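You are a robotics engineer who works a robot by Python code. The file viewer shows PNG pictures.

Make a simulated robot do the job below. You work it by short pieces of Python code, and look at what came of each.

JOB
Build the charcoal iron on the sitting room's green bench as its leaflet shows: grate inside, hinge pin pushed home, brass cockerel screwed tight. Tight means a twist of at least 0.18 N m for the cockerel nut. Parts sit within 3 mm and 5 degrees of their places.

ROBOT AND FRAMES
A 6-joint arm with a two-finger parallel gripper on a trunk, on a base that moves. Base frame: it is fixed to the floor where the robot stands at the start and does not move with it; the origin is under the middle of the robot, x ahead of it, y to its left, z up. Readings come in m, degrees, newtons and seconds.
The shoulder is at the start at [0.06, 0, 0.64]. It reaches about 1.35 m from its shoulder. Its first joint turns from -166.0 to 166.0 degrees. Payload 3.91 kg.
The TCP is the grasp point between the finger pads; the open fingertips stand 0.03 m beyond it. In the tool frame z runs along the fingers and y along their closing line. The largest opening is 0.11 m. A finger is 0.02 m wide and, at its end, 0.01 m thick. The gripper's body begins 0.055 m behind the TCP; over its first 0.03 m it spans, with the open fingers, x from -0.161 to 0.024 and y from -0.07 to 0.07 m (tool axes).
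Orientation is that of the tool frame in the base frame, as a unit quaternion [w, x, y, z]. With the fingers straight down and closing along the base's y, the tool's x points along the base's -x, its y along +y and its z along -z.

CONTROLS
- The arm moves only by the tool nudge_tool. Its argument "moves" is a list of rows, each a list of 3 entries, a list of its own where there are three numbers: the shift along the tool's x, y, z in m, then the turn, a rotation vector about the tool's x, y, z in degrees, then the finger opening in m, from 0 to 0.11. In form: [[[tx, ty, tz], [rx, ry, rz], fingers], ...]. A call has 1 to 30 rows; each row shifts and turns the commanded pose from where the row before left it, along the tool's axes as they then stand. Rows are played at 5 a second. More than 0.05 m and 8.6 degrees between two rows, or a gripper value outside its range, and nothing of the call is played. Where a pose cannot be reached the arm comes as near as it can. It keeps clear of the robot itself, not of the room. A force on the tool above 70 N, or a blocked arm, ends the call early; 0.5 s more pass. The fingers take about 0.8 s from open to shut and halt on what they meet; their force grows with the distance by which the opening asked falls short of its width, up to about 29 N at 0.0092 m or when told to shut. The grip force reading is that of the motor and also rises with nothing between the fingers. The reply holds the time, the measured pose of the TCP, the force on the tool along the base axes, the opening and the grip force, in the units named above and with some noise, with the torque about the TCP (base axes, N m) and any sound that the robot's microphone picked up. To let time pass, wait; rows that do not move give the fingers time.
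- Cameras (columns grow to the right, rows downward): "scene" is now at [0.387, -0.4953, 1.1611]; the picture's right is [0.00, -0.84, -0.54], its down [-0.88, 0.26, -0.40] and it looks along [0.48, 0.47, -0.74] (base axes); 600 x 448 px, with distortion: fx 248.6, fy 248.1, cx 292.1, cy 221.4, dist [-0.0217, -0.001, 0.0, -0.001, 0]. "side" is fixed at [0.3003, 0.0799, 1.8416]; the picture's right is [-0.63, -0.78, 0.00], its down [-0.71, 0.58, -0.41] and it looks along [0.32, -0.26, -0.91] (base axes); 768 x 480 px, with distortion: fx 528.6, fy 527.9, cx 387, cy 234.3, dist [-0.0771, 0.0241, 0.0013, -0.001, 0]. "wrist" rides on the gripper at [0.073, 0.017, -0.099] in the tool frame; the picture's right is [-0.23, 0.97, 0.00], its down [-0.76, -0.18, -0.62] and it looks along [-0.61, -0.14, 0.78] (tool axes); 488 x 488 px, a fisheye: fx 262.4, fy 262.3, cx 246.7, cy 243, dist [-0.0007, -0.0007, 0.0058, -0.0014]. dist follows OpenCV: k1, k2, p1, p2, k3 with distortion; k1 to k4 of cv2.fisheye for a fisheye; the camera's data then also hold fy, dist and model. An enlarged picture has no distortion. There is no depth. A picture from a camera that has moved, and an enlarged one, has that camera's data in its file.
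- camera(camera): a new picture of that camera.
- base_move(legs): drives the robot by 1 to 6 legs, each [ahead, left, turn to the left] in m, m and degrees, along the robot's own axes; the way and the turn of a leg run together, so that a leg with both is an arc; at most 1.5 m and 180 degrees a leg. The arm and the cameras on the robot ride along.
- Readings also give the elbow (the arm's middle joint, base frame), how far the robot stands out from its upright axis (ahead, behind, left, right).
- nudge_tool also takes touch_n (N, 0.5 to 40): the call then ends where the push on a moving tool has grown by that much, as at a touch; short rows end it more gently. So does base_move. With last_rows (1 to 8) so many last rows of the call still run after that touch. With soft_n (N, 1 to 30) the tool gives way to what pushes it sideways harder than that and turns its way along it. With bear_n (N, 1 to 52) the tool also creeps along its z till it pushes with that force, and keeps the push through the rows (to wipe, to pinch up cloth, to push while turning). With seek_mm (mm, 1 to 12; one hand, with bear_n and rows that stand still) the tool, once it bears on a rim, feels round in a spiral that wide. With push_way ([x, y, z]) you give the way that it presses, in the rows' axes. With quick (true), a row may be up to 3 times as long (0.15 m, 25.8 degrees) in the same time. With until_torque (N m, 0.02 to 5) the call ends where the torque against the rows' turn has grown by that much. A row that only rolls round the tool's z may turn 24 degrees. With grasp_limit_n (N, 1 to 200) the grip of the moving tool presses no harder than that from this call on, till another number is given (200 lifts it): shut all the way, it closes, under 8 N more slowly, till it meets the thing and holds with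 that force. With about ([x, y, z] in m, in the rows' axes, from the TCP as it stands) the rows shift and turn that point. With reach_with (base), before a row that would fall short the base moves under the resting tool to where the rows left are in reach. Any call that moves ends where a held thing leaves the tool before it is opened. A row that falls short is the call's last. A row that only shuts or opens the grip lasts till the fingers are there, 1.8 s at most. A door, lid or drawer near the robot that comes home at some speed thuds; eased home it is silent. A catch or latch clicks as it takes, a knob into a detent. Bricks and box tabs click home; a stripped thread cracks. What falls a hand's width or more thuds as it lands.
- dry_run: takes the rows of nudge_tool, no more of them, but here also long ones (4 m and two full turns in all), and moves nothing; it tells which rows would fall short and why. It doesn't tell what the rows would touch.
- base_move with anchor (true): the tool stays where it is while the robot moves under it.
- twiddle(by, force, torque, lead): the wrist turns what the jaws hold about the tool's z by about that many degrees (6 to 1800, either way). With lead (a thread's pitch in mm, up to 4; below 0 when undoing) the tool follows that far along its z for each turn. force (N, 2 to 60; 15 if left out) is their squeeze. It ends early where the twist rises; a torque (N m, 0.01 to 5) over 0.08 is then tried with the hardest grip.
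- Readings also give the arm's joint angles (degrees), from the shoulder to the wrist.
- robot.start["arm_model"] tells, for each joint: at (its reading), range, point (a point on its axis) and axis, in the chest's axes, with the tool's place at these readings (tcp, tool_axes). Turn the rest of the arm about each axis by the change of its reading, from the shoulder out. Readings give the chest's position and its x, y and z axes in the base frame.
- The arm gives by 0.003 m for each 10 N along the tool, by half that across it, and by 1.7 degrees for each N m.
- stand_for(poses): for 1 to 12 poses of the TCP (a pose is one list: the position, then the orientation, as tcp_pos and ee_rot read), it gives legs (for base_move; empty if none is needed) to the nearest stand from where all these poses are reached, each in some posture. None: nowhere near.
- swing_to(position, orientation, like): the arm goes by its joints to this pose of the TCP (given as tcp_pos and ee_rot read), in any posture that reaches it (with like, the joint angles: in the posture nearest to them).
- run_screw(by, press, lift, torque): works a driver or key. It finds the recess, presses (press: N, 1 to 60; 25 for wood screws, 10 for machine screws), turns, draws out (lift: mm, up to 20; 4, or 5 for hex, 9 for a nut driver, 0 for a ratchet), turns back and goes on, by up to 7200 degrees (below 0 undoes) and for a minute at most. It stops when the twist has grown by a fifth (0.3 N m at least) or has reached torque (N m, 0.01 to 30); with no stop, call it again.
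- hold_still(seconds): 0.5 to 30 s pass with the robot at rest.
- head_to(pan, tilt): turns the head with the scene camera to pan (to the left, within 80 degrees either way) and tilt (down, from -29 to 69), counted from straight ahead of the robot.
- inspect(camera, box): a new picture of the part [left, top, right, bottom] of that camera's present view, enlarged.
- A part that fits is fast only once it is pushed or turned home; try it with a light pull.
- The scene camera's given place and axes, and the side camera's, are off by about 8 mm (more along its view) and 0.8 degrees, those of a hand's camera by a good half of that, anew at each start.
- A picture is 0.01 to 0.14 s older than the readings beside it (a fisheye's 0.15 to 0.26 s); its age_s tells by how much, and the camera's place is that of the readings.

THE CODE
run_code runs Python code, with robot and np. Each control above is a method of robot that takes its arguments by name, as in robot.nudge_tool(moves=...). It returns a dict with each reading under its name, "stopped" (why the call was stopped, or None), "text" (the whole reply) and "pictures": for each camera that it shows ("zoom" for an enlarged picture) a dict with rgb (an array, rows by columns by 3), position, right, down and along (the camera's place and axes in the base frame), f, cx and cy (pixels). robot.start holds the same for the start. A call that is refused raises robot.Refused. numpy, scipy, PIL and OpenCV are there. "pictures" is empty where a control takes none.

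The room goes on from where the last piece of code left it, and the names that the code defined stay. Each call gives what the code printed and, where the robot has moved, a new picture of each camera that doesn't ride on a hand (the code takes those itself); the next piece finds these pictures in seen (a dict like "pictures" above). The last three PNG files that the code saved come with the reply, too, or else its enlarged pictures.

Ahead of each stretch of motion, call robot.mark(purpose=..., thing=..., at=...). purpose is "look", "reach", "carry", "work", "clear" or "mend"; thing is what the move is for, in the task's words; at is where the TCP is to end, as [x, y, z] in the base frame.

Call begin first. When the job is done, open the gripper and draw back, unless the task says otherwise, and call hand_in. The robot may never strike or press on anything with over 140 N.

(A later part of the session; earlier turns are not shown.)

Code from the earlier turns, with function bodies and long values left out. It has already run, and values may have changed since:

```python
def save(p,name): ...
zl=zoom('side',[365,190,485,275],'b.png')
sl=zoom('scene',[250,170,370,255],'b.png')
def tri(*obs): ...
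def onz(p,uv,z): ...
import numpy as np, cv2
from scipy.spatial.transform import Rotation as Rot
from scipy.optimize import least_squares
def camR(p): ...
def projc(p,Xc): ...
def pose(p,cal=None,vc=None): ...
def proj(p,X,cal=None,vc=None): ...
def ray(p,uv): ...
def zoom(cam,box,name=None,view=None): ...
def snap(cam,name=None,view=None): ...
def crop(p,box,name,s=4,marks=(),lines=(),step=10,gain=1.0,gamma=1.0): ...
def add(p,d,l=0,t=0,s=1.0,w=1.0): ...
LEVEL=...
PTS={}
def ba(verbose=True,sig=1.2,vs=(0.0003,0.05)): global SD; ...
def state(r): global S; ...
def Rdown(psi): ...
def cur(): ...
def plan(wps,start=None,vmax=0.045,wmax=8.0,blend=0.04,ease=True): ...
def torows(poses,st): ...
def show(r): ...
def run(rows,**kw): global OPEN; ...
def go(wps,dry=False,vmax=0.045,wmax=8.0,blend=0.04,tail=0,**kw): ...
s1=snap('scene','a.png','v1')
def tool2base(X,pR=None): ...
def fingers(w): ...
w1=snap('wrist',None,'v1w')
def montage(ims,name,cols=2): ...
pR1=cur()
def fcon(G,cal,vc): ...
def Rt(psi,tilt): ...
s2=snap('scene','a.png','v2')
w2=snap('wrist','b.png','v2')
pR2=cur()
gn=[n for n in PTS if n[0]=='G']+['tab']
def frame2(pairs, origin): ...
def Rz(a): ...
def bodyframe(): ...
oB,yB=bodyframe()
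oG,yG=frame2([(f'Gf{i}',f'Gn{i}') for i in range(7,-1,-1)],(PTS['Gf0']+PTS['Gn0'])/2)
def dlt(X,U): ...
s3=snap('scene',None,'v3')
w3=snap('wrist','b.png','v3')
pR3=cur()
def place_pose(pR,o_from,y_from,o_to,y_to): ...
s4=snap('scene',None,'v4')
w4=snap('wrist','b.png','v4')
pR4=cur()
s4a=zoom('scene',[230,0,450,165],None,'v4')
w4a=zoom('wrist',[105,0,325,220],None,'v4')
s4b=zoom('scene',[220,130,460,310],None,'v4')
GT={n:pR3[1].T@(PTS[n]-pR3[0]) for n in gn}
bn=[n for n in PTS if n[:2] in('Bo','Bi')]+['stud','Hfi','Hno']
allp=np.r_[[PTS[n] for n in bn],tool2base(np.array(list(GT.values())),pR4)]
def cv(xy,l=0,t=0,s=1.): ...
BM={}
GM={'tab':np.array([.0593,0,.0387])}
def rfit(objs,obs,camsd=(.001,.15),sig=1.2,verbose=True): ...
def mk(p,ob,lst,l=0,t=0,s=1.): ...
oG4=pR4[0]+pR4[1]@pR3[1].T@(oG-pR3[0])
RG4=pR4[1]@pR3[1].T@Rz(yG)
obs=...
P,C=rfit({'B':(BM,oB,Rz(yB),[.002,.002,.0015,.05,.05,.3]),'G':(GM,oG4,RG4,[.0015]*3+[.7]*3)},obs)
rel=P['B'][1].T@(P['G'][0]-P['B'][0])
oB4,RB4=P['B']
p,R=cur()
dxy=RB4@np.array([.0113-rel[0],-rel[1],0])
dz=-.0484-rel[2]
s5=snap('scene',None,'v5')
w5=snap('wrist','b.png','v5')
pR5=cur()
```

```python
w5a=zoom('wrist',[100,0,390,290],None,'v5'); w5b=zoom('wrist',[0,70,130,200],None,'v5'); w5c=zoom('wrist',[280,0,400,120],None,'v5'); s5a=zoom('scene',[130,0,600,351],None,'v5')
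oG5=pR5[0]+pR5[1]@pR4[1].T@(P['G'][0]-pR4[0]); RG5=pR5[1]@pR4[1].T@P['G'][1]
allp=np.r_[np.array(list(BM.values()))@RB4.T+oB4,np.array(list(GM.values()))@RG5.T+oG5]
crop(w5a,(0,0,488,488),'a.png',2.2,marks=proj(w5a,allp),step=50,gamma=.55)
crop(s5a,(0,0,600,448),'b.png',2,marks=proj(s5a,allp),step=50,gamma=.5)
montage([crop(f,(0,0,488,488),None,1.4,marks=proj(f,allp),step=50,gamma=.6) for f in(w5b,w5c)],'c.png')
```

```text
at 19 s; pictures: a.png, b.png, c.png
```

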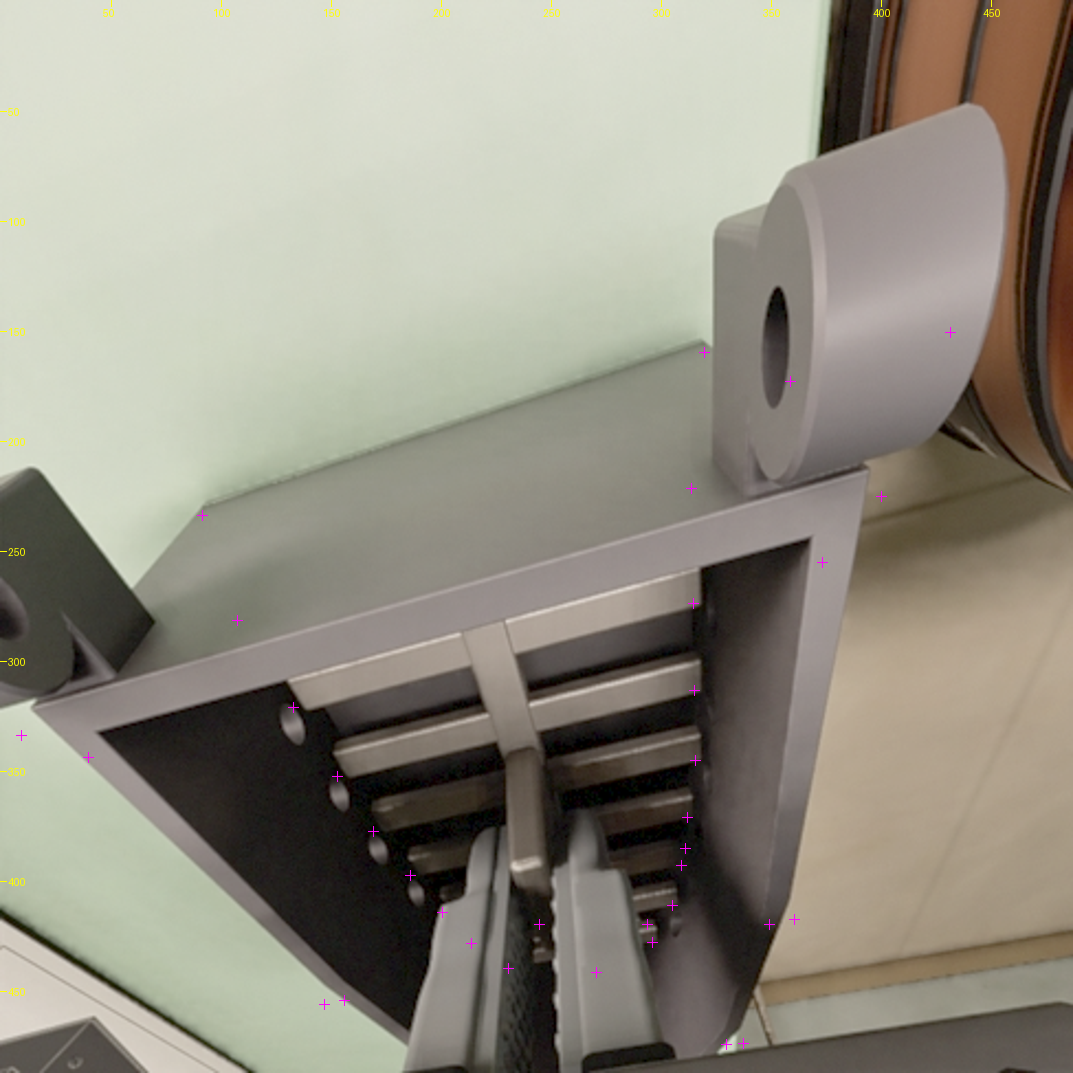

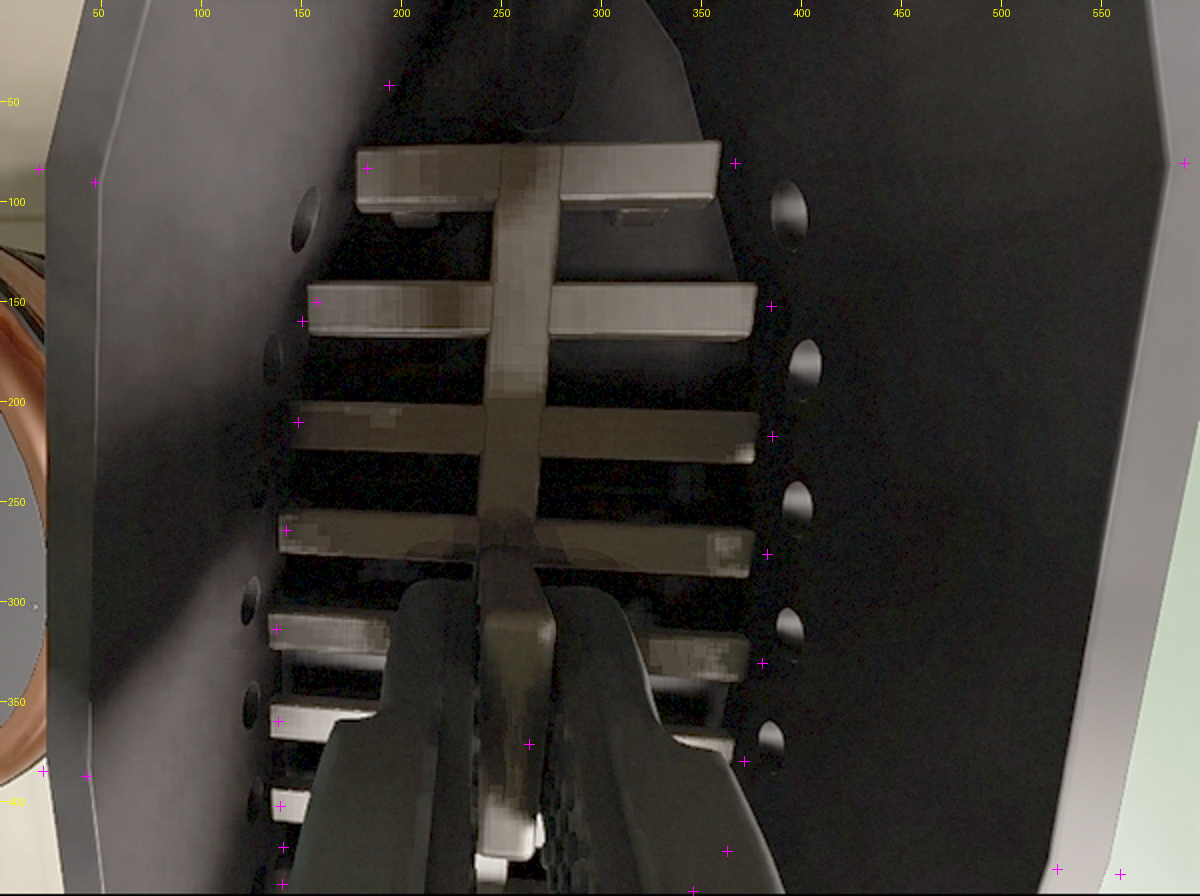

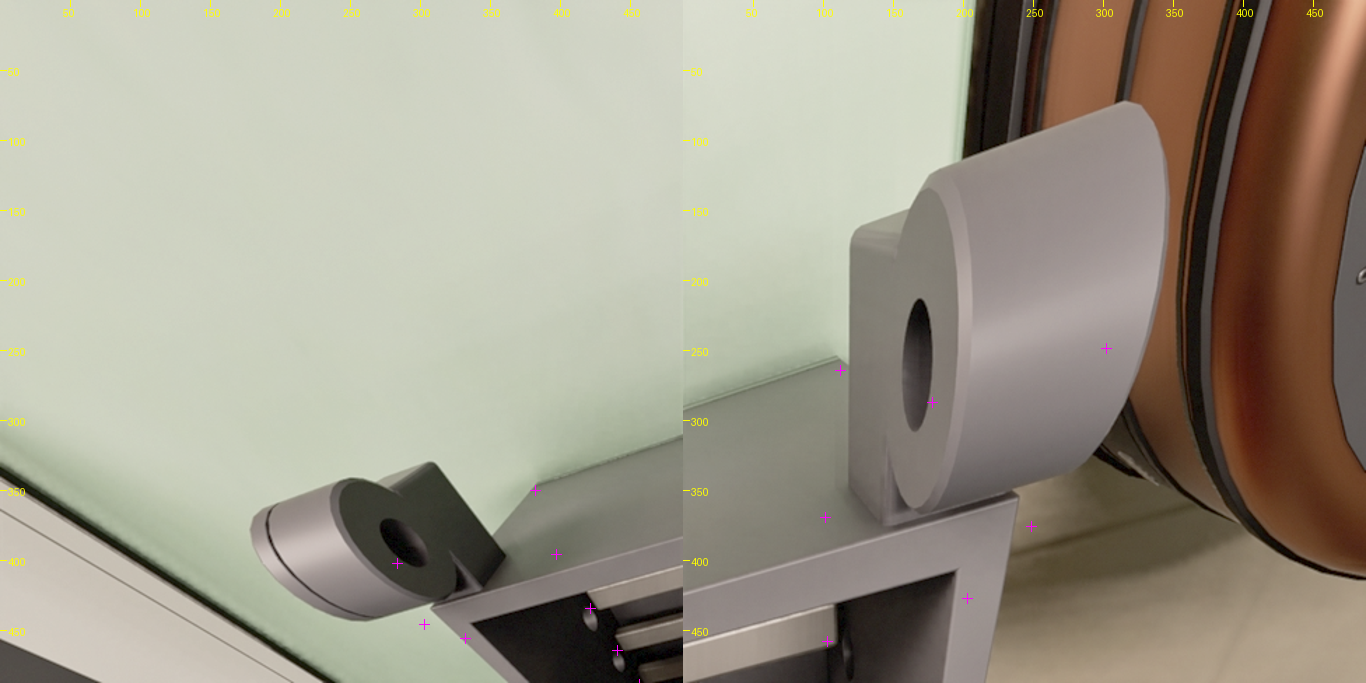

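```python
for s_,pr in((s5,pR5),(w5,pR5)): print(pr[1].T@(s_['position']-pr[0]),pr[1].T@s_['along'])
obs5=mk(w5a,'B',{'Bof4':(33,708),'Bif4':(99,732),'Bon4':(868,471),'Bin4':(812,537),'Bbf4':(203,506),'Bbn4':(704,340),'Hni':(776,347),'Bon3':(790,903),'Bin3':(768,908)},s=2.2)+mk(w5b,'B',{'Hfi':(403,542)},s=1.4)
obs5+=mk(w5a,'G',{'Gn1':(340,762),'Gn2':(380,818),'Gn3':(414,863),'Gf1':(700,676),'Gf2':(700,746),'Gf3':(700,802)},s=2.2)
obs5+=mk(s5a,'G',{'Gf7':(357,176),'Gn7':(718,170),'Gf6':(308,308),'Gn6':(755,310),'Gn5':(757,438),'Gf4':(279,535),'Gn4':(753,556),'Gf3':(270,633),'Gf2':(271,724)},s=2)
obs5+=mk(s5a,'B',{'Bon2':(46,165),'Bin2':(101,183),'Bif2':(1168,165),'Bin3':(91,770),'Bif3':(1047,860),'Bof3':(1106,866)},s=2)
P5,C5=rfit({'B':(BM,oB4,RB4,[.002,.002,.0015,.05,.05,.3]),'G':(GM,oG5,RG5,[.002]*3+[.7]*3)},obs5,camsd=(.0015,.3))
rel=P5['B'][1].T@(P5['G'][0]-P5['B'][0]); print('grate in body frame',rel*1000,np.degrees(Rot.from_matrix(P5['B'][1].T@P5['G'][1]).as_rotvec()))
```

```text
[-0.057   0.0132 -0.0309] [0.4932 0.1002 0.8641]
[ 0.0751  0.0185 -0.0972] [-0.6084 -0.142   0.7809]
worst [(17.5, 'wrist', 'Gn1'), (14.8, 'wrist', 'Gn2'), (13.5, 'wrist', 'Gn3'), (13.4, 'wrist', 'Gf1'), (10.2, 'scene', 'Gn4')] rms 7.91
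B d mm [ 0.25 -1.44 -3.8 ] deg [0.06 0.   0.1 ] sd [0.87 0.85 0.8 ] [0.05 0.05 0.17]
G d mm [ 0.39  2.73 10.54] deg [-8.06  2.7   0.4 ] sd [0.9  0.87 0.89] [0.32 0.36 0.22]
('scene', 'v5') [-0.18 -2.46 -2.62] [ 1.12 -0.27  0.25]
('wrist', 'v5') [-0.19  1.74  0.49] [-1.88 -0.3  -0.4 ]
grate in body frame [ 15.5289  -0.3275 -36.0119] [1.7231 8.2759 0.1258]
at 19 s; pictures: none, as the robot has not moved
```

```python
obs5=[(p,ob,(n[:2]+str(int(n[2])+1)) if (ob=='G' and p is w5a) else n,uv) for p,ob,n,uv in obs5]
P5,C5=rfit({'B':(BM,oB4,RB4,[.002,.002,.0015,.05,.05,.3]),'G':(GM,oG5,RG5,[.002]*3+[.7]*3)},obs5,camsd=(.0015,.3))
rel=P5['B'][1].T@(P5['G'][0]-P5['B'][0]); print('grate in body frame',rel*1000,np.degrees(Rot.from_matrix(P5['B'][1].T@P5['G'][1]).as_rotvec()))
```

```text
worst [(3.5, 'wrist', 'Gf4'), (2.5, 'wrist', 'Bbf4'), (2.0, 'wrist', 'Bif4'), (2.0, 'wrist', 'Hfi'), (1.7, 'scene', 'Bon2')] rms 1.25
B d mm [ 0.22 -0.27 -1.54] deg [ 0.01  0.   -0.  ] sd [0.87 0.85 0.8 ] [0.05 0.05 0.17]
G d mm [-0.9  -0.98 -0.45] deg [-0.46  0.29  0.33] sd [0.9  0.87 0.95] [0.4  0.4  0.22]
('scene', 'v5') [ 0.24 -0.57 -0.63] [-0.01 -0.05  0.11]
('wrist', 'v5') [0.14 1.27 2.41] [-0.28 -0.19 -0.13]
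grate in body frame [ 10.5666   0.3967 -49.2604] [0.2013 0.3954 0.1737]
at 19 s; pictures: none, as the robot has not moved
```

```python
for n in sorted(PTS):
    if n[0] in 'LPT': print(n,PTS[n],(SD[n]*1000).round(1))
LEVEL.append(lambda n:n[0]=='L')
ba(vs=(0.0008,0.1),verbose=True)
oL,yL=frame2([('L0','L0'),('Lh','Lh')]+[(f'Lf{i}',f'Ln{i}') for i in(1,2,3,4)],(PTS['Lf4']+PTS['Ln4'])/2); print('lid',oL,yL)
for n in sorted(PTS):
    if n[0] in 'LPT': print(n,(Rz(yL).T@(PTS[n]-oL)*1000).round(1),end='; ')
```

```text
L0 [ 0.6164 -0.402   0.7793] [0.6 0.6 0.8]
Lf1 [ 0.6472 -0.3772  0.7788] [0.6 0.7 0.8]
Lf2 [ 0.6701 -0.3416  0.7798] [0.8 0.7 1.2]
Lf3 [ 0.6756 -0.2768  0.8118] [ 64.8  61.6 178.9]
Lf4 [ 0.6878 -0.211   0.8121] [ 67.7  50.8 181.2]
Lh [ 0.6231 -0.3661  0.7791] [0.7 0.7 0.8]
Ln1 [ 0.5964 -0.3681  0.7789] [0.7 0.7 0.8]
Ln2 [ 0.5874 -0.3259  0.7785] [0.8 0.7 1.1]
Ln3 [ 0.591  -0.2708  0.7771] [0.8 0.8 1.1]
Ln4 [ 0.6032 -0.2021  0.7787] [0.9 0.9 1.2]
Pf [ 0.6324 -0.316   0.85  ] [0.8 0.7 1. ]
Pr [ 0.6503 -0.2198  0.8499] [0.9 0.9 1. ]
Tn [ 0.6179 -0.1927  0.7786] [0.9 1.  1.2]
side [ 0.7217 -3.6229  1.7839] [ 0.0424 -0.3589  0.2804] sd [2.9 2.5 3.6] [0.12 0.14 0.13]
scene [ 3.7049  9.7727 -8.3595] [ 0.5245 -0.2539  0.2477] sd [0.4 0.4 0.7] [0.13 0.13 0.1 ]
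wrist [ 1.347  -0.9774  6.9081] [ 0.1176 -0.0418  0.4275] sd [0.7 0.7 0.8] [0.23 0.21 0.13]
v0 [-0.06 -0.16  0.11] [ 0.001 -0.003  0.037]
v1 [-0.  0.  0.] [-0.031 -0.03  -0.076]
v2 [ 0.    0.23 -0.13] [ 0.01  -0.026  0.029]
rms 0.5551146508578926 [(1.9, 'Ln3', 'scene', 'v0'), (1.4, 'Ln3', 'side', None), (1.3, 'Fpm', 'wrist', 'v1'), (1.3, 'lfTL', 'scene', 'v0'), (1.3, 'Lf1', 'scene', 'v0'), (1.2, 'Bin3', 'scene', 'v0')]
lid [ 0.6515 -0.2111  0.7789] -100.43054311335153
L0 [193.9  -0.    0.1]; Lf1 [164.   25.9  -0. ]; Lf2 [124.8  42.2   0. ]; Lf3 [69.1 49.2 -0. ]; Lf4 [ 0.2 49.4 -0. ]; Lh [157.4   0.1   0. ]; Ln1 [164.3 -25.7  -0. ]; Ln2 [124.4 -42.5  -0. ]; Ln3 [ 69.6 -49.3  -0.1]; Ln4 [ -0.2 -49.3   0. ]; Pf [106.5   0.1  71.2]; Pr [ 8.7  0.3 71.2]; Tn [-12.1 -36.5  -0. ];
at 19 s; pictures: none, as the robot has not moved
```

```python
p,R=cur()
RL=Rt(yL+180,0); pLg=oL+Rz(yL)@np.array([.059,0,.063+.015]); hov=pLg+[0,0,.065]; print(pLg)
robot.mark(purpose='clear',thing='grate',at=[float(p[0]),float(p[1]),0.92])
r=run([[[0,0,0],[0,0,0],0.022]])
p,R=cur()
robot.mark(purpose='reach',thing='lid',at=[float(v) for v in pLg])
r=go([(p+[0,0,.06],R,0.024),(p+[0,-.035,.115],R,0.035),(hov+[0,.04,.015],RL,0.055),(hov,RL,0.055)],blend=0.025,tail=1)
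s6=snap('scene',None,'v6'); w6=snap('wrist','b.png','v6'); pR6=cur()
```

```text
[ 0.6408 -0.2691  0.8569]
t 19.1 tcp [0.6172 0.0041 0.8299] z [ 0.0287  0.2568 -0.9661] psi 83.45 F [0.1, 0.4, 0.2] T [0.01, 0.01, 0.04] w 0.0219 g 0.1 J [5.1, -0.5, 0.0, 117.1, 16.7, 63.9, -96.1] stop None
  | mean force: [0.2, 0.17, -0.93] | joints allow a turn about the tool's z of: [260.0, -70.0]
t 22.0 tcp [ 0.6409 -0.2696  0.9217] z [ 0.0023 -0.0059 -1.    ] psi 79.7 F [0.5, 0.0, 0.2] T [-0.01, 0.01, 0.0] w 0.0548 g 0.2 J [24.9, 4.8, 0.0, 100.2, -0.2, 74.6, -104.5] stop None
  | joints allow a turn about the tool's z of: [270.0, -60.0]
at 22 s; pictures: scene, side, b.png
```

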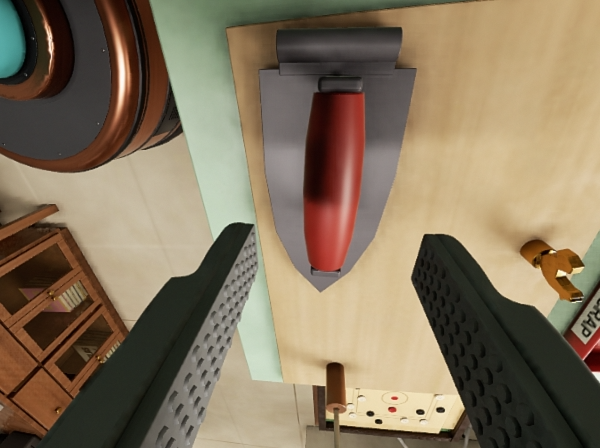

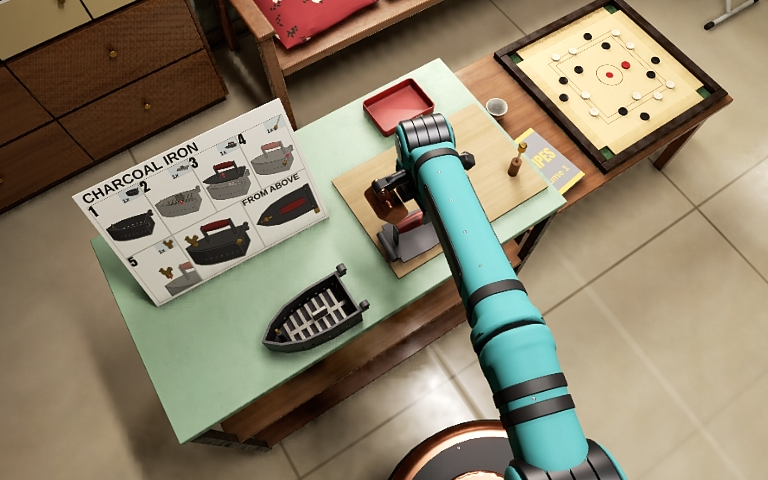

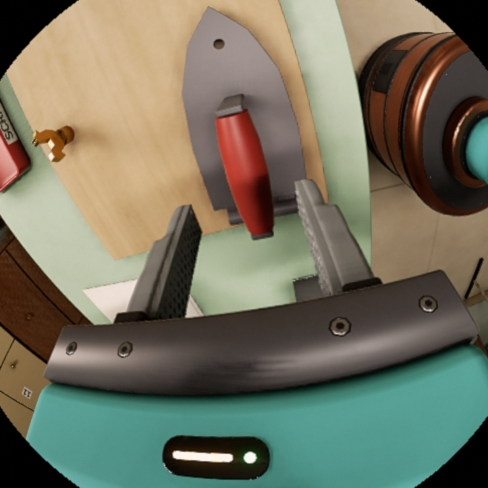

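```python
zb2=zoom('side',[250,255,385,360],None)
GP=np.array(list(GM.values()))+[.0108,0,-.0484]
crop(zb2,(110,20,640,460),'a.png',2,marks=proj(zb2,np.r_[GP,np.array(list(BM.values()))]@Rz(yB).T+oB),step=50,gamma=.8)
LM={f'L{k[2:]}':v.copy() for k,v in BM.items() if k[:2]=='Bo'}
LM.update({n:np.array(v)/1000 for n,v in {'Lh':(157.6,0,0),'Pf':(106.5,0,71.2),'Pr':(8.7,0,71.2),'Tn':(-12,-36.5,0),'Tf':(-12,36.5,0)}.items()})
for i in(1,2,3,4): LM[f'Lf{i}'][1]*=-1; LM[f'Ln{i}'][1]*=-1
s6a=zoom('scene',[150,10,530,305],None,'v6'); w6a=zoom('wrist',[115,0,365,250],None,'v6')
s6c=zoom('scene',[500,230,600,305],None,'v6'); w6c=zoom('wrist',[15,105,97,187],None,'v6'); s6p=zoom('scene',[280,355,400,448],None,'v6')
LP=np.array(list(LM.values()))@Rz(yL).T+oL
crop(s6a,(150,0,450,448),'b.png',2.4,marks=proj(s6a,LP),step=50)
crop(w6a,(100,0,420,488),'c.png',2.4,marks=proj(w6a,LP),step=50)
```

```text
at 22 s; pictures: a.png, b.png, c.png
```

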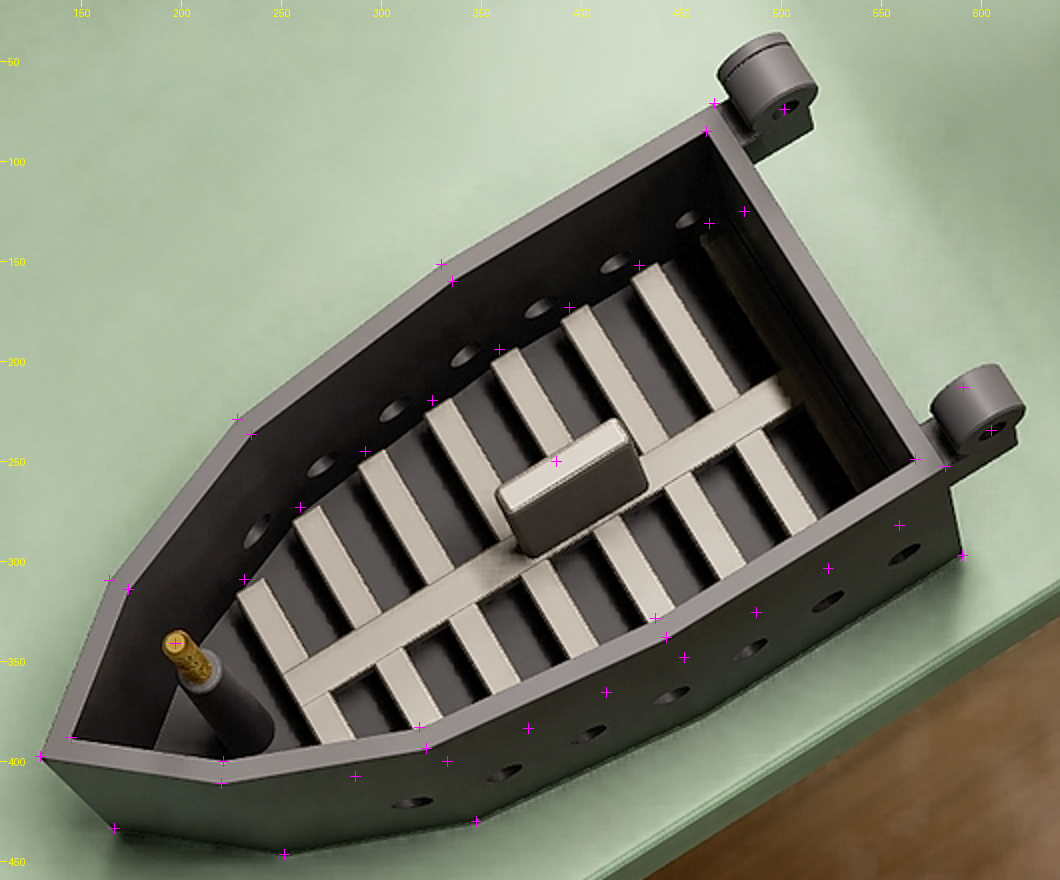

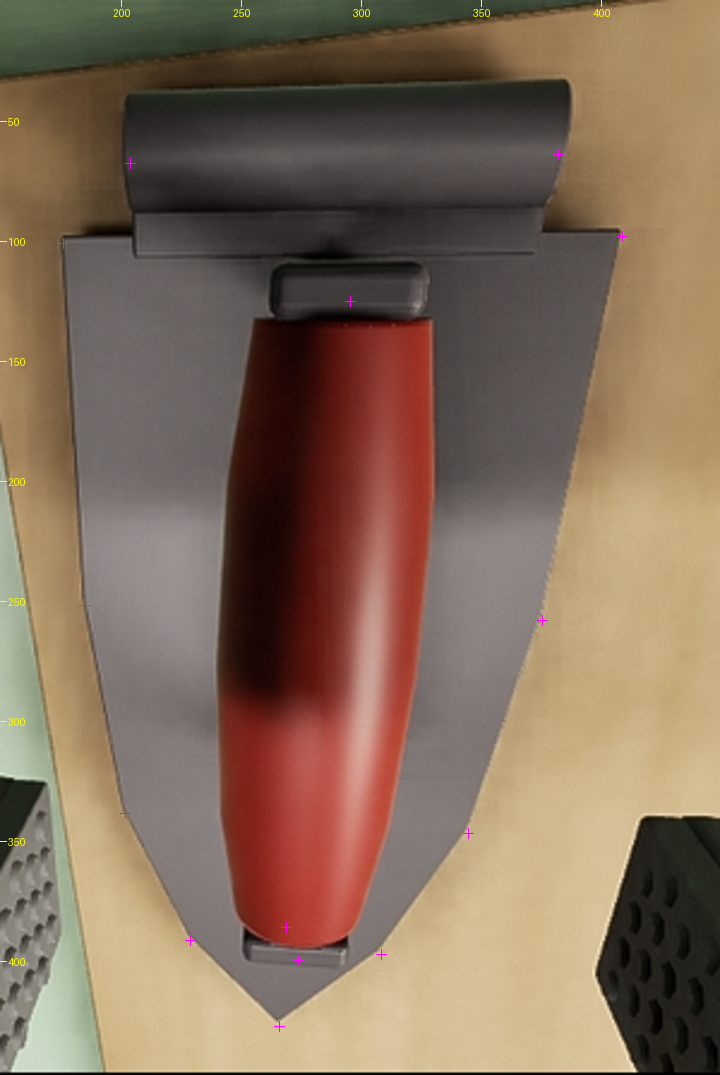

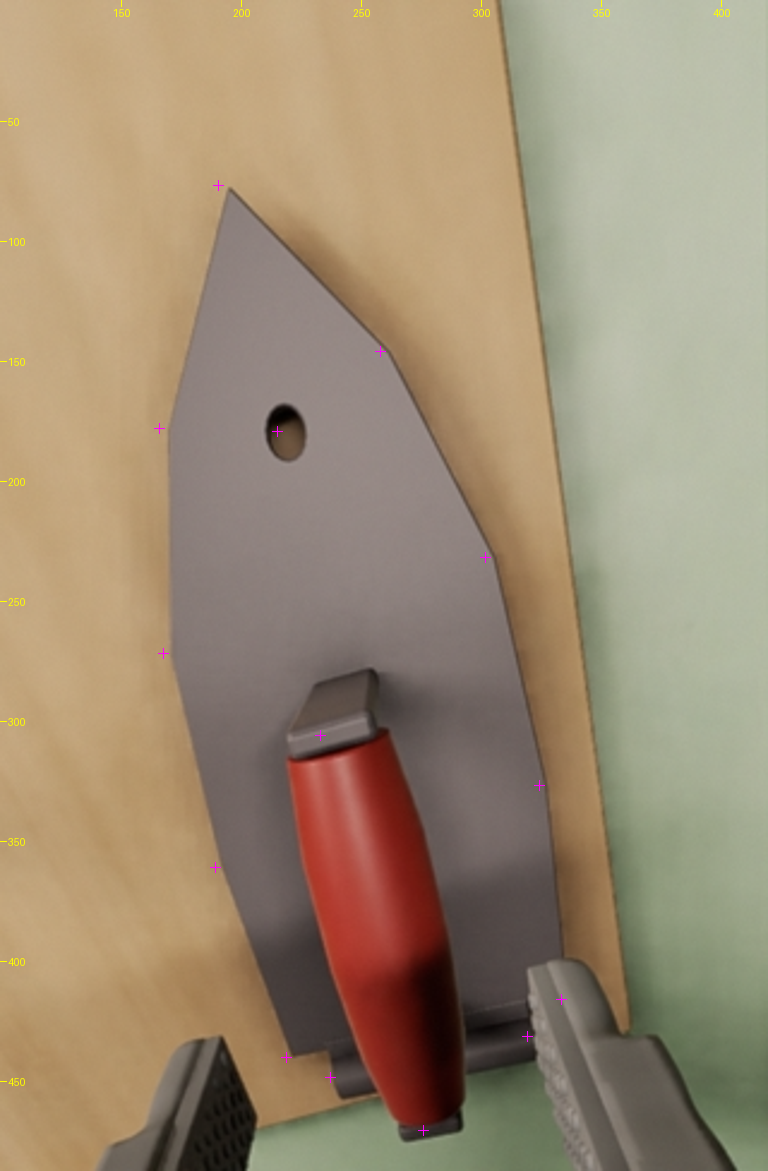

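```python
o=mk(zb2,'B',{'Bo0':(41,756),'Bon1':(223,784),'Bon2':(428,749),'Bi0':(71,738),'Bif2':(252,435),'Bif4':(707,132),'Bin4':(915,460),'stud':(175,643),'Hfi':(785,109),'Hno':(992,431)},110,20,2)+mk(zb2,'G',{'Gn1':(645,272),'Gn2':(575,314),'Gn3':(504,356),'Gn4':(438,406),'Gn5':(372,458),'Gn6':(306,514),'Gn7':(250,587),'tab':(563,463)},110,20,2)
GMb={k.replace('Gf','X').replace('Gn','Gn'):v for k,v in GM.items()}
Pq,_=rfit({'B':(BM,oB,Rz(yB),[.002,.002,.0003,.02,.02,.3]),'G':(GM,oB+Rz(yB)@[.0108,0,-.0493],Rz(yB),[.003,.003,.0003,.05,.05,1])},o,camsd=(1e-5,1e-3))
print('grate rel',Pq['B'][1].T@(Pq['G'][0]-Pq['B'][0])*1000)
o6=mk(s6a,'L',{'Ln4':(63,237),'Lf4':(620,229),'L0':(279,1020),'Lf2':(467,829),'Ln2':(125,812),'Lf1':(381,948),'Pr':(349,289),'Pf':(296,955)},150,0,2.4)+mk(w6a,'L',{'L0':(229,187),'Ln1':(389,351),'Ln2':(495,558),'Lf1':(169,428),'Lf2':(171,655),'Lf4':(292,1056),'Lh':(286,432),'Pf':(331,735),'Pr':(431,1129)},100,0,2.4)
P6,C6=rfit({'L':(LM,oL,Rz(yL),[.002,.002,.001,.1,.1,.3])},o6,camsd=(.001,.2))
for s_,pr in((s6,pR6),(w6,pR6)): print(pr[1].T@(s_['position']-pr[0]),pr[1].T@s_['along'])
# handle: axis height and radius from silhouette rays
def linedist(p,uv,a,u,c=None):
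    o,d=ray(p,uv); n=np.cross(d,u); n/=np.linalg.norm(n); s=np.linalg.lstsq(np.c_[d,-u],a-o,rcond=None)[0]; return (o-a)@n,s[1]
u=Rz(yL)[:,0]
for h in(.060,.063,.066):
    a=oL+[0,0,h]
    print(h,[np.round(np.array(linedist(p,cv(q,*k),a,u))*1000,1) for p,q,k in[(zl,(575,171),(95,55,2.4)),(zl,(655,343),(95,55,2.4)),(sl,(290,68),(25,95,2.4)),(sl,(320,249),(25,95,2.4)),(s6a,(217,680),(150,0,2.4)),(s6a,(416,690),(150,0,2.4))]])
```

```text
worst [(2.0, 'side', 'tab'), (0.8, 'side', 'Gn1'), (0.8, 'side', 'Gn2'), (0.6, 'side', 'Bon2'), (0.6, 'side', 'stud')] rms 0.63
B d mm [-0.08 -0.06  0.01] deg [ 0.   -0.    0.02] sd [0.26 0.16 0.3 ] [0.02 0.02 0.1 ]
G d mm [-1.33 -0.42 -0.01] deg [0.01 0.01 0.25] sd [0.41 0.28 0.3 ] [0.05 0.05 0.29]
('side', None) [0. 0. 0.] [-0. -0.  0.]
grate rel [ 10.2942   1.1956 -49.3139]
worst [(1.3, 'scene', 'Ln2'), (0.9, 'scene', 'L0'), (0.7, 'scene', 'Lf1'), (0.7, 'scene', 'Pr'), (0.6, 'scene', 'Pf')] rms 0.59
L d mm [-0.74  0.88 -0.25] deg [-0.    0.    0.01] sd [0.78 0.77 0.65] [0.09 0.09 0.16]
('scene', 'v6') [-0.55 -0.26  0.13] [-0.02  0.02 -0.02]
('wrist', 'v6') [0.73 0.04 0.12] [ 0.01 -0.08 -0.04]
[-0.0565  0.0112 -0.0307] [0.4928 0.1038 0.8639]
[ 0.0744  0.018  -0.0978] [-0.6068 -0.1415  0.7821]
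0.06 [array([-15.4,  65.8]), array([14.2, 64.8]), array([-16.1,  55.9]), array([13.2, 54.9]), array([15.3, 60.2]), array([-14.9,  59.9])]
0.063 [array([-14.3,  65. ]), array([15.2, 64.1]), array([-14.4,  57.6]), array([14.8, 56.7]), array([15.1, 58.9]), array([-14.4,  58.6])]
0.066 [array([-13.1,  64.3]), array([16.3, 63.3]), array([-12.6,  59.3]), array([16.4, 58.5]), array([14.9, 57.6]), array([-13.9,  57.4])]
at 22 s; pictures: none, as the robot has not moved
```

```python
oL6,RL6=P6['L']; pLg=oL6+RL6@np.array([.059,0,.063+.014]); RL=Rt(yL+180,0)
robot.mark(purpose='reach',thing='lid',at=[float(v) for v in pLg])
r=go([(pLg,RL,0.045)],vmax=0.02,tail=1)
p,R=cur(); print('err mm',(p-pLg)*1000,np.degrees(Rot.from_matrix(R@RL.T).as_rotvec()))
if not r['stopped'] and np.linalg.norm(p-pLg)<0.0025:
    r=run([[[0,0,0],[0,0,0],0.0]])
s7=snap('scene',None,'v7'); w7=snap('wrist','b.png','v7'); pR7=cur()
```

```text
t 23.6 tcp [ 0.6393 -0.2694  0.8552] z [-0.0008  0.0072 -1.    ] psi 79.61 F [-0.4, -1.0, -1.1] T [-0.01, -0.01, -0.01] w 0.0453 g 0.1 J [25.0, 6.3, 0.0, 105.6, 0.4, 68.1, -104.8] stop None
  | joints allow a turn about the tool's z of: [270.0, -60.0]
err mm [-0.8048 -1.1446 -0.4085] [0.4109 0.0439 0.0417]
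t 24.3 tcp [ 0.6393 -0.2693  0.8556] z [-0.0008  0.0072 -1.    ] psi 79.61 F [0.1, 1.9, -0.2] T [-0.06, 0.01, -0.02] w 0.0291 g 28.9 J [25.1, 6.3, 0.0, 105.5, 0.5, 68.2, -104.8] stop None
  | mean force: [-0.44, 0.62, 0.06] | joints allow a turn about the tool's z of: [270.0, -60.0]
at 24 s; pictures: scene, side, b.png
```

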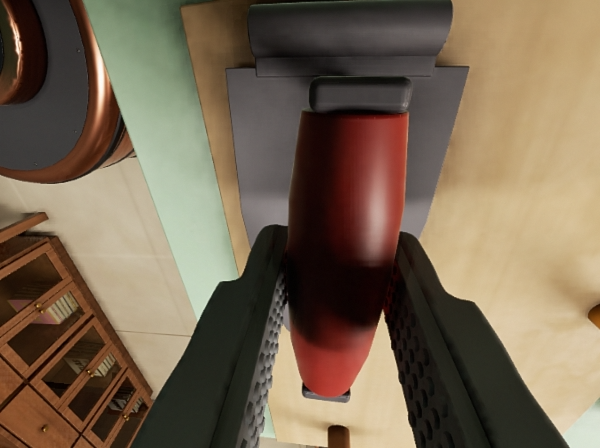

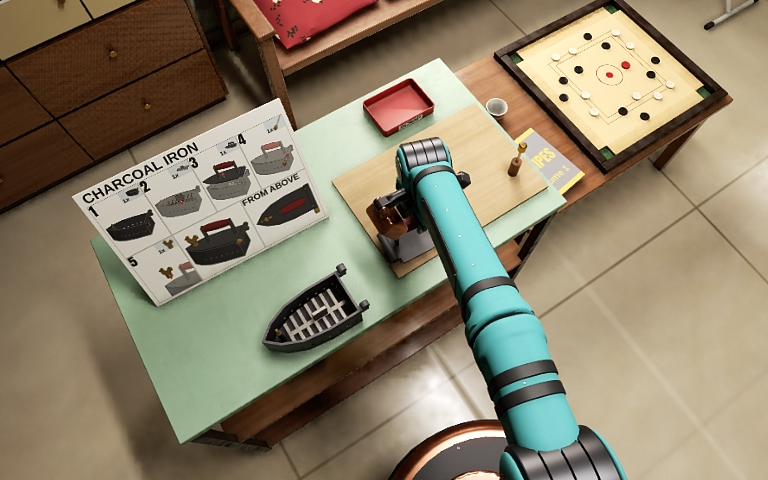

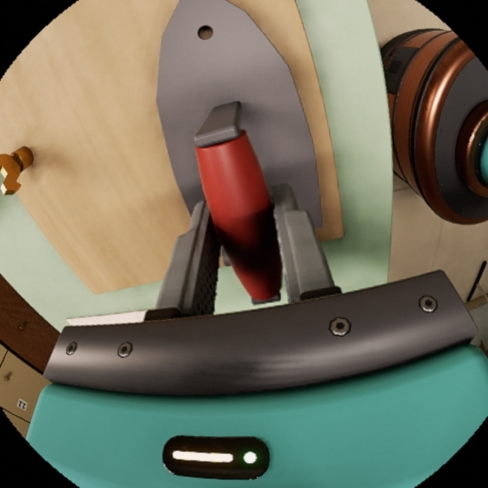

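```python
s7a=zoom('scene',[180,0,520,254],None,'v7'); w7a=zoom('wrist',[125,0,345,220],None,'v7'); w7c=zoom('wrist',[0,130,82,212],None,'v7')
oBn=oB+np.array([0,.001,0]); yBn=yB+0.05
pP,RP=place_pose(pR7,oL6,yL,oBn+[0,0,.0053],yBn); print(pP)
hov=pP+[0,0,.031]
robot.mark(purpose='carry',thing='lid',at=[float(v) for v in pP])
p,R=cur()
wps=[(p+[0,0,.07],R,0),([0.635,-0.235,0.975],Rz(-30)@R,0),([0.622,-0.06,0.98],Rz(-150)@R,0),(hov+[0,0,.025],RP,0),(hov,RP,0)]
rows=torows(*plan(wps,wmax=7.5,blend=.03)); print(len(rows))
r=run(rows)
s8=snap('scene',None,'v8'); w8=snap('wrist','b.png','v8'); pR8=cur()
```

```text
[ 0.6183 -0.0025  0.9175]
26
t 26.2 tcp [ 0.6384 -0.2347  0.9712] z [ 0.0001  0.0045 -1.    ] psi 49.8 F [0.5, -0.3, -0.4] T [0.0, 0.01, 0.06] w 0.0 g 23.1 J [22.2, 2.6, 0.0, 97.5, 0.2, 79.9, -72.0] stop stopped in row 8: the held thing left the tool; the commanded pose is now the measured one
  | joints allow a turn about the tool's z of: [240.0, -100.0] | stopped in row 8: the held thing left the tool; the commanded pose is now the measured one
at 26 s; pictures: scene, side, b.png
```

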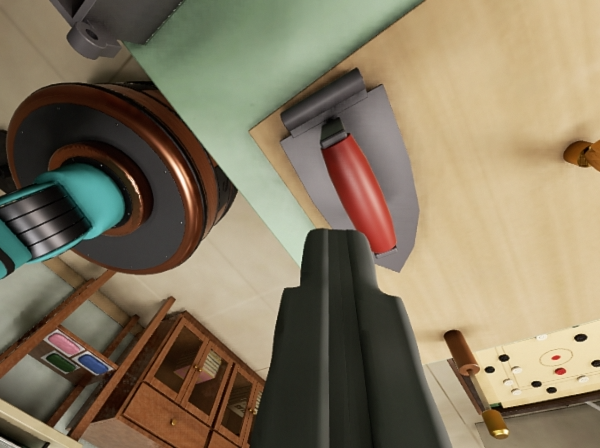

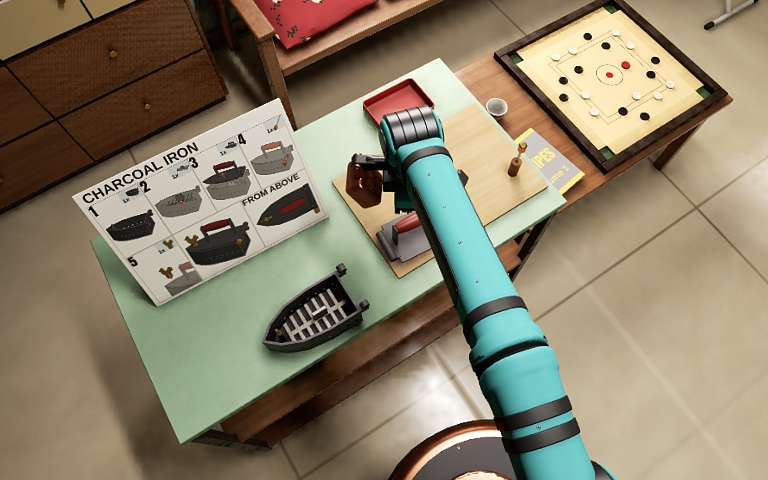

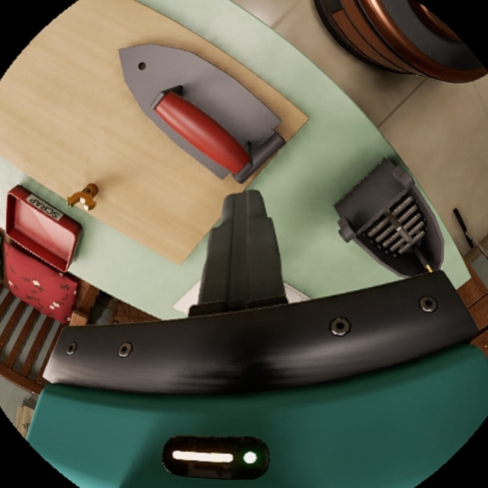

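```python
print(S['text'])
w8a=zoom('wrist',[105,15,305,215],None,'v8'); s8a=zoom('scene',[200,55,500,279],None,'v8'); w8b=zoom('wrist',[320,145,460,285],None,'v8')
LP=np.array(list(LM.values()))@RL6.T+oL6
crop(w8a,(0,0,488,488),'a.png',2.2,marks=proj(w8a,LP),step=50)
crop(s8a,(130,0,480,448),'b.png',2.2,marks=proj(s8a,LP),step=50)
LP7=LP
montage([crop(s7a,(0,0,600,448),None,1.2,marks=proj(s7a,LP),step=50),crop(w7a,(0,0,488,488),None,1.2,marks=proj(w7a,LP),step=50)],'c.png')
```

```text
clock: 26.2
tcp_pos: [0.6384, -0.2347, 0.9712]
ee_rot: [0.001, -0.421, 0.907, 0.002]
force: [0.5, -0.3, -0.4]
wrist_torque: [0.0, 0.01, 0.06]
width: 0.0
grasp_force: 23.1
joint angles: [22.2, 2.6, 0.0, 97.5, 0.2, 79.9, -72.0]
elbow: [0.126, -0.0288, 1.2288]
joints allow a turn about the tool's z of: [240.0, -100.0]
robot x, y, heading: [0.0019, 0.0016, -0.1]
stands out: [0.731, 0.305, 0.305, 0.305]
chest position: [0.0631, -0.0008, 0.6403]
chest axes: [[1.0, 0.0, -0.0033], [0.0, 1.0, 0.0012], [0.0033, -0.0012, 1.0]]
head pan, tilt: [6.7, 29.6]
stopped in row 8: the held thing left the tool; the commanded pose is now the measured one
at 26 s; pictures: a.png, b.png, c.png
```

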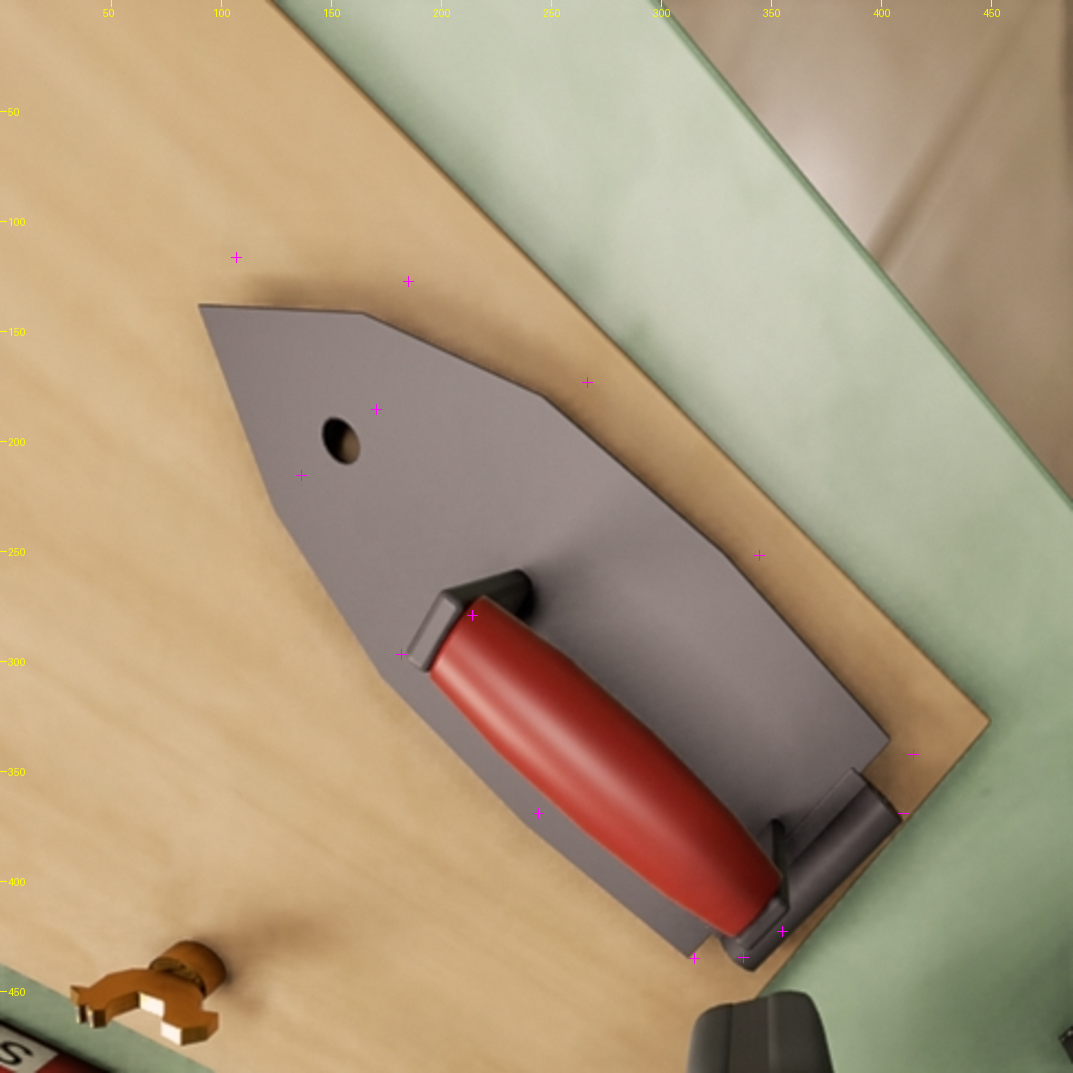

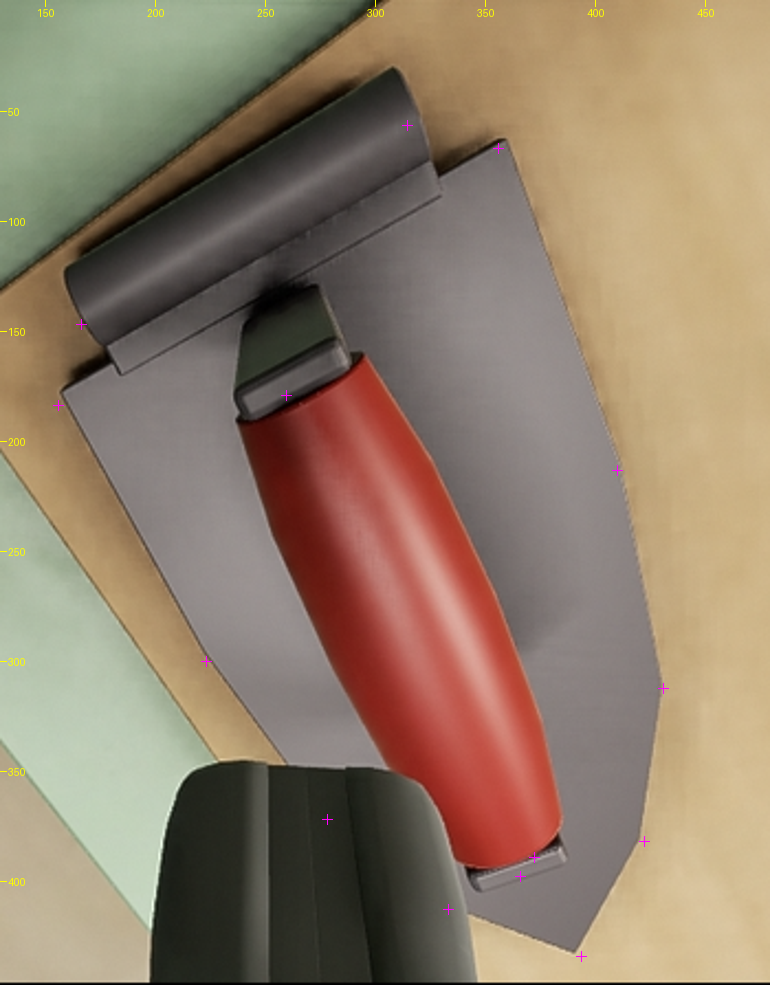

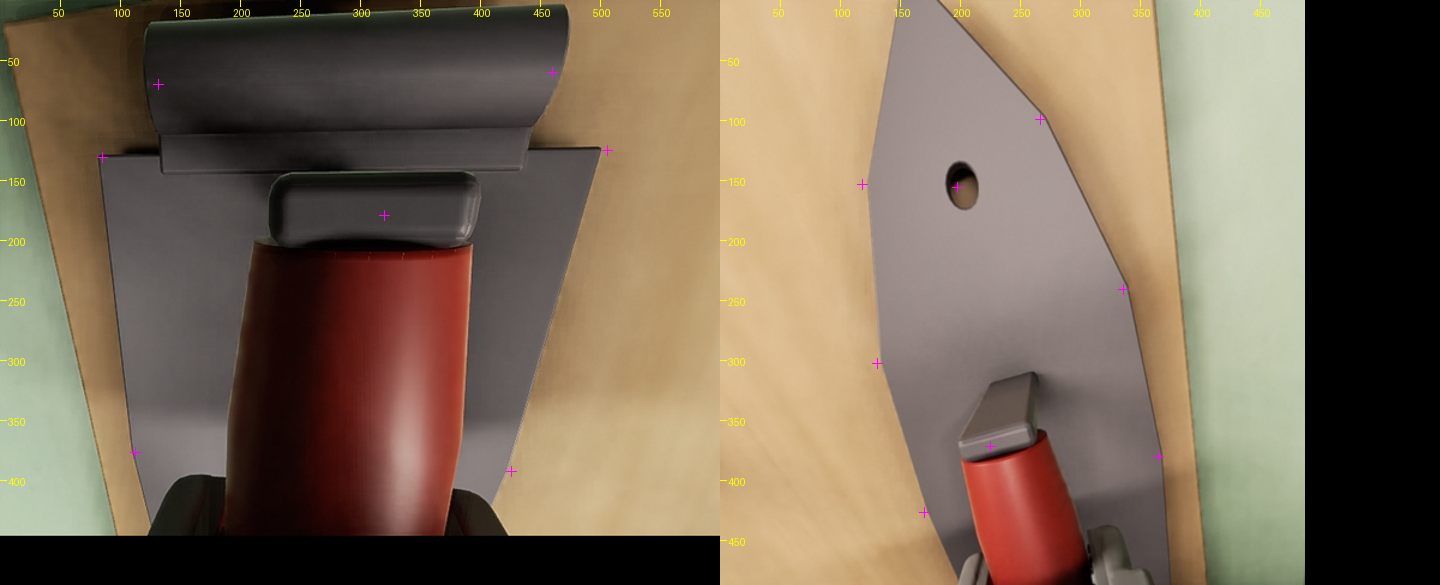

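```python
zl2=zoom('side',[365,190,485,275],None)
montage([crop(zl,(90,150,400,440),None,2.2,step=50),crop(zl2,(90,150,400,440),None,2.2,step=50)],'a.png')
print(w8['age_s'],s8['age_s'],zl2['age_s'])
```

```text
0.208 0.018 0.088
at 26 s; pictures: a.png
```

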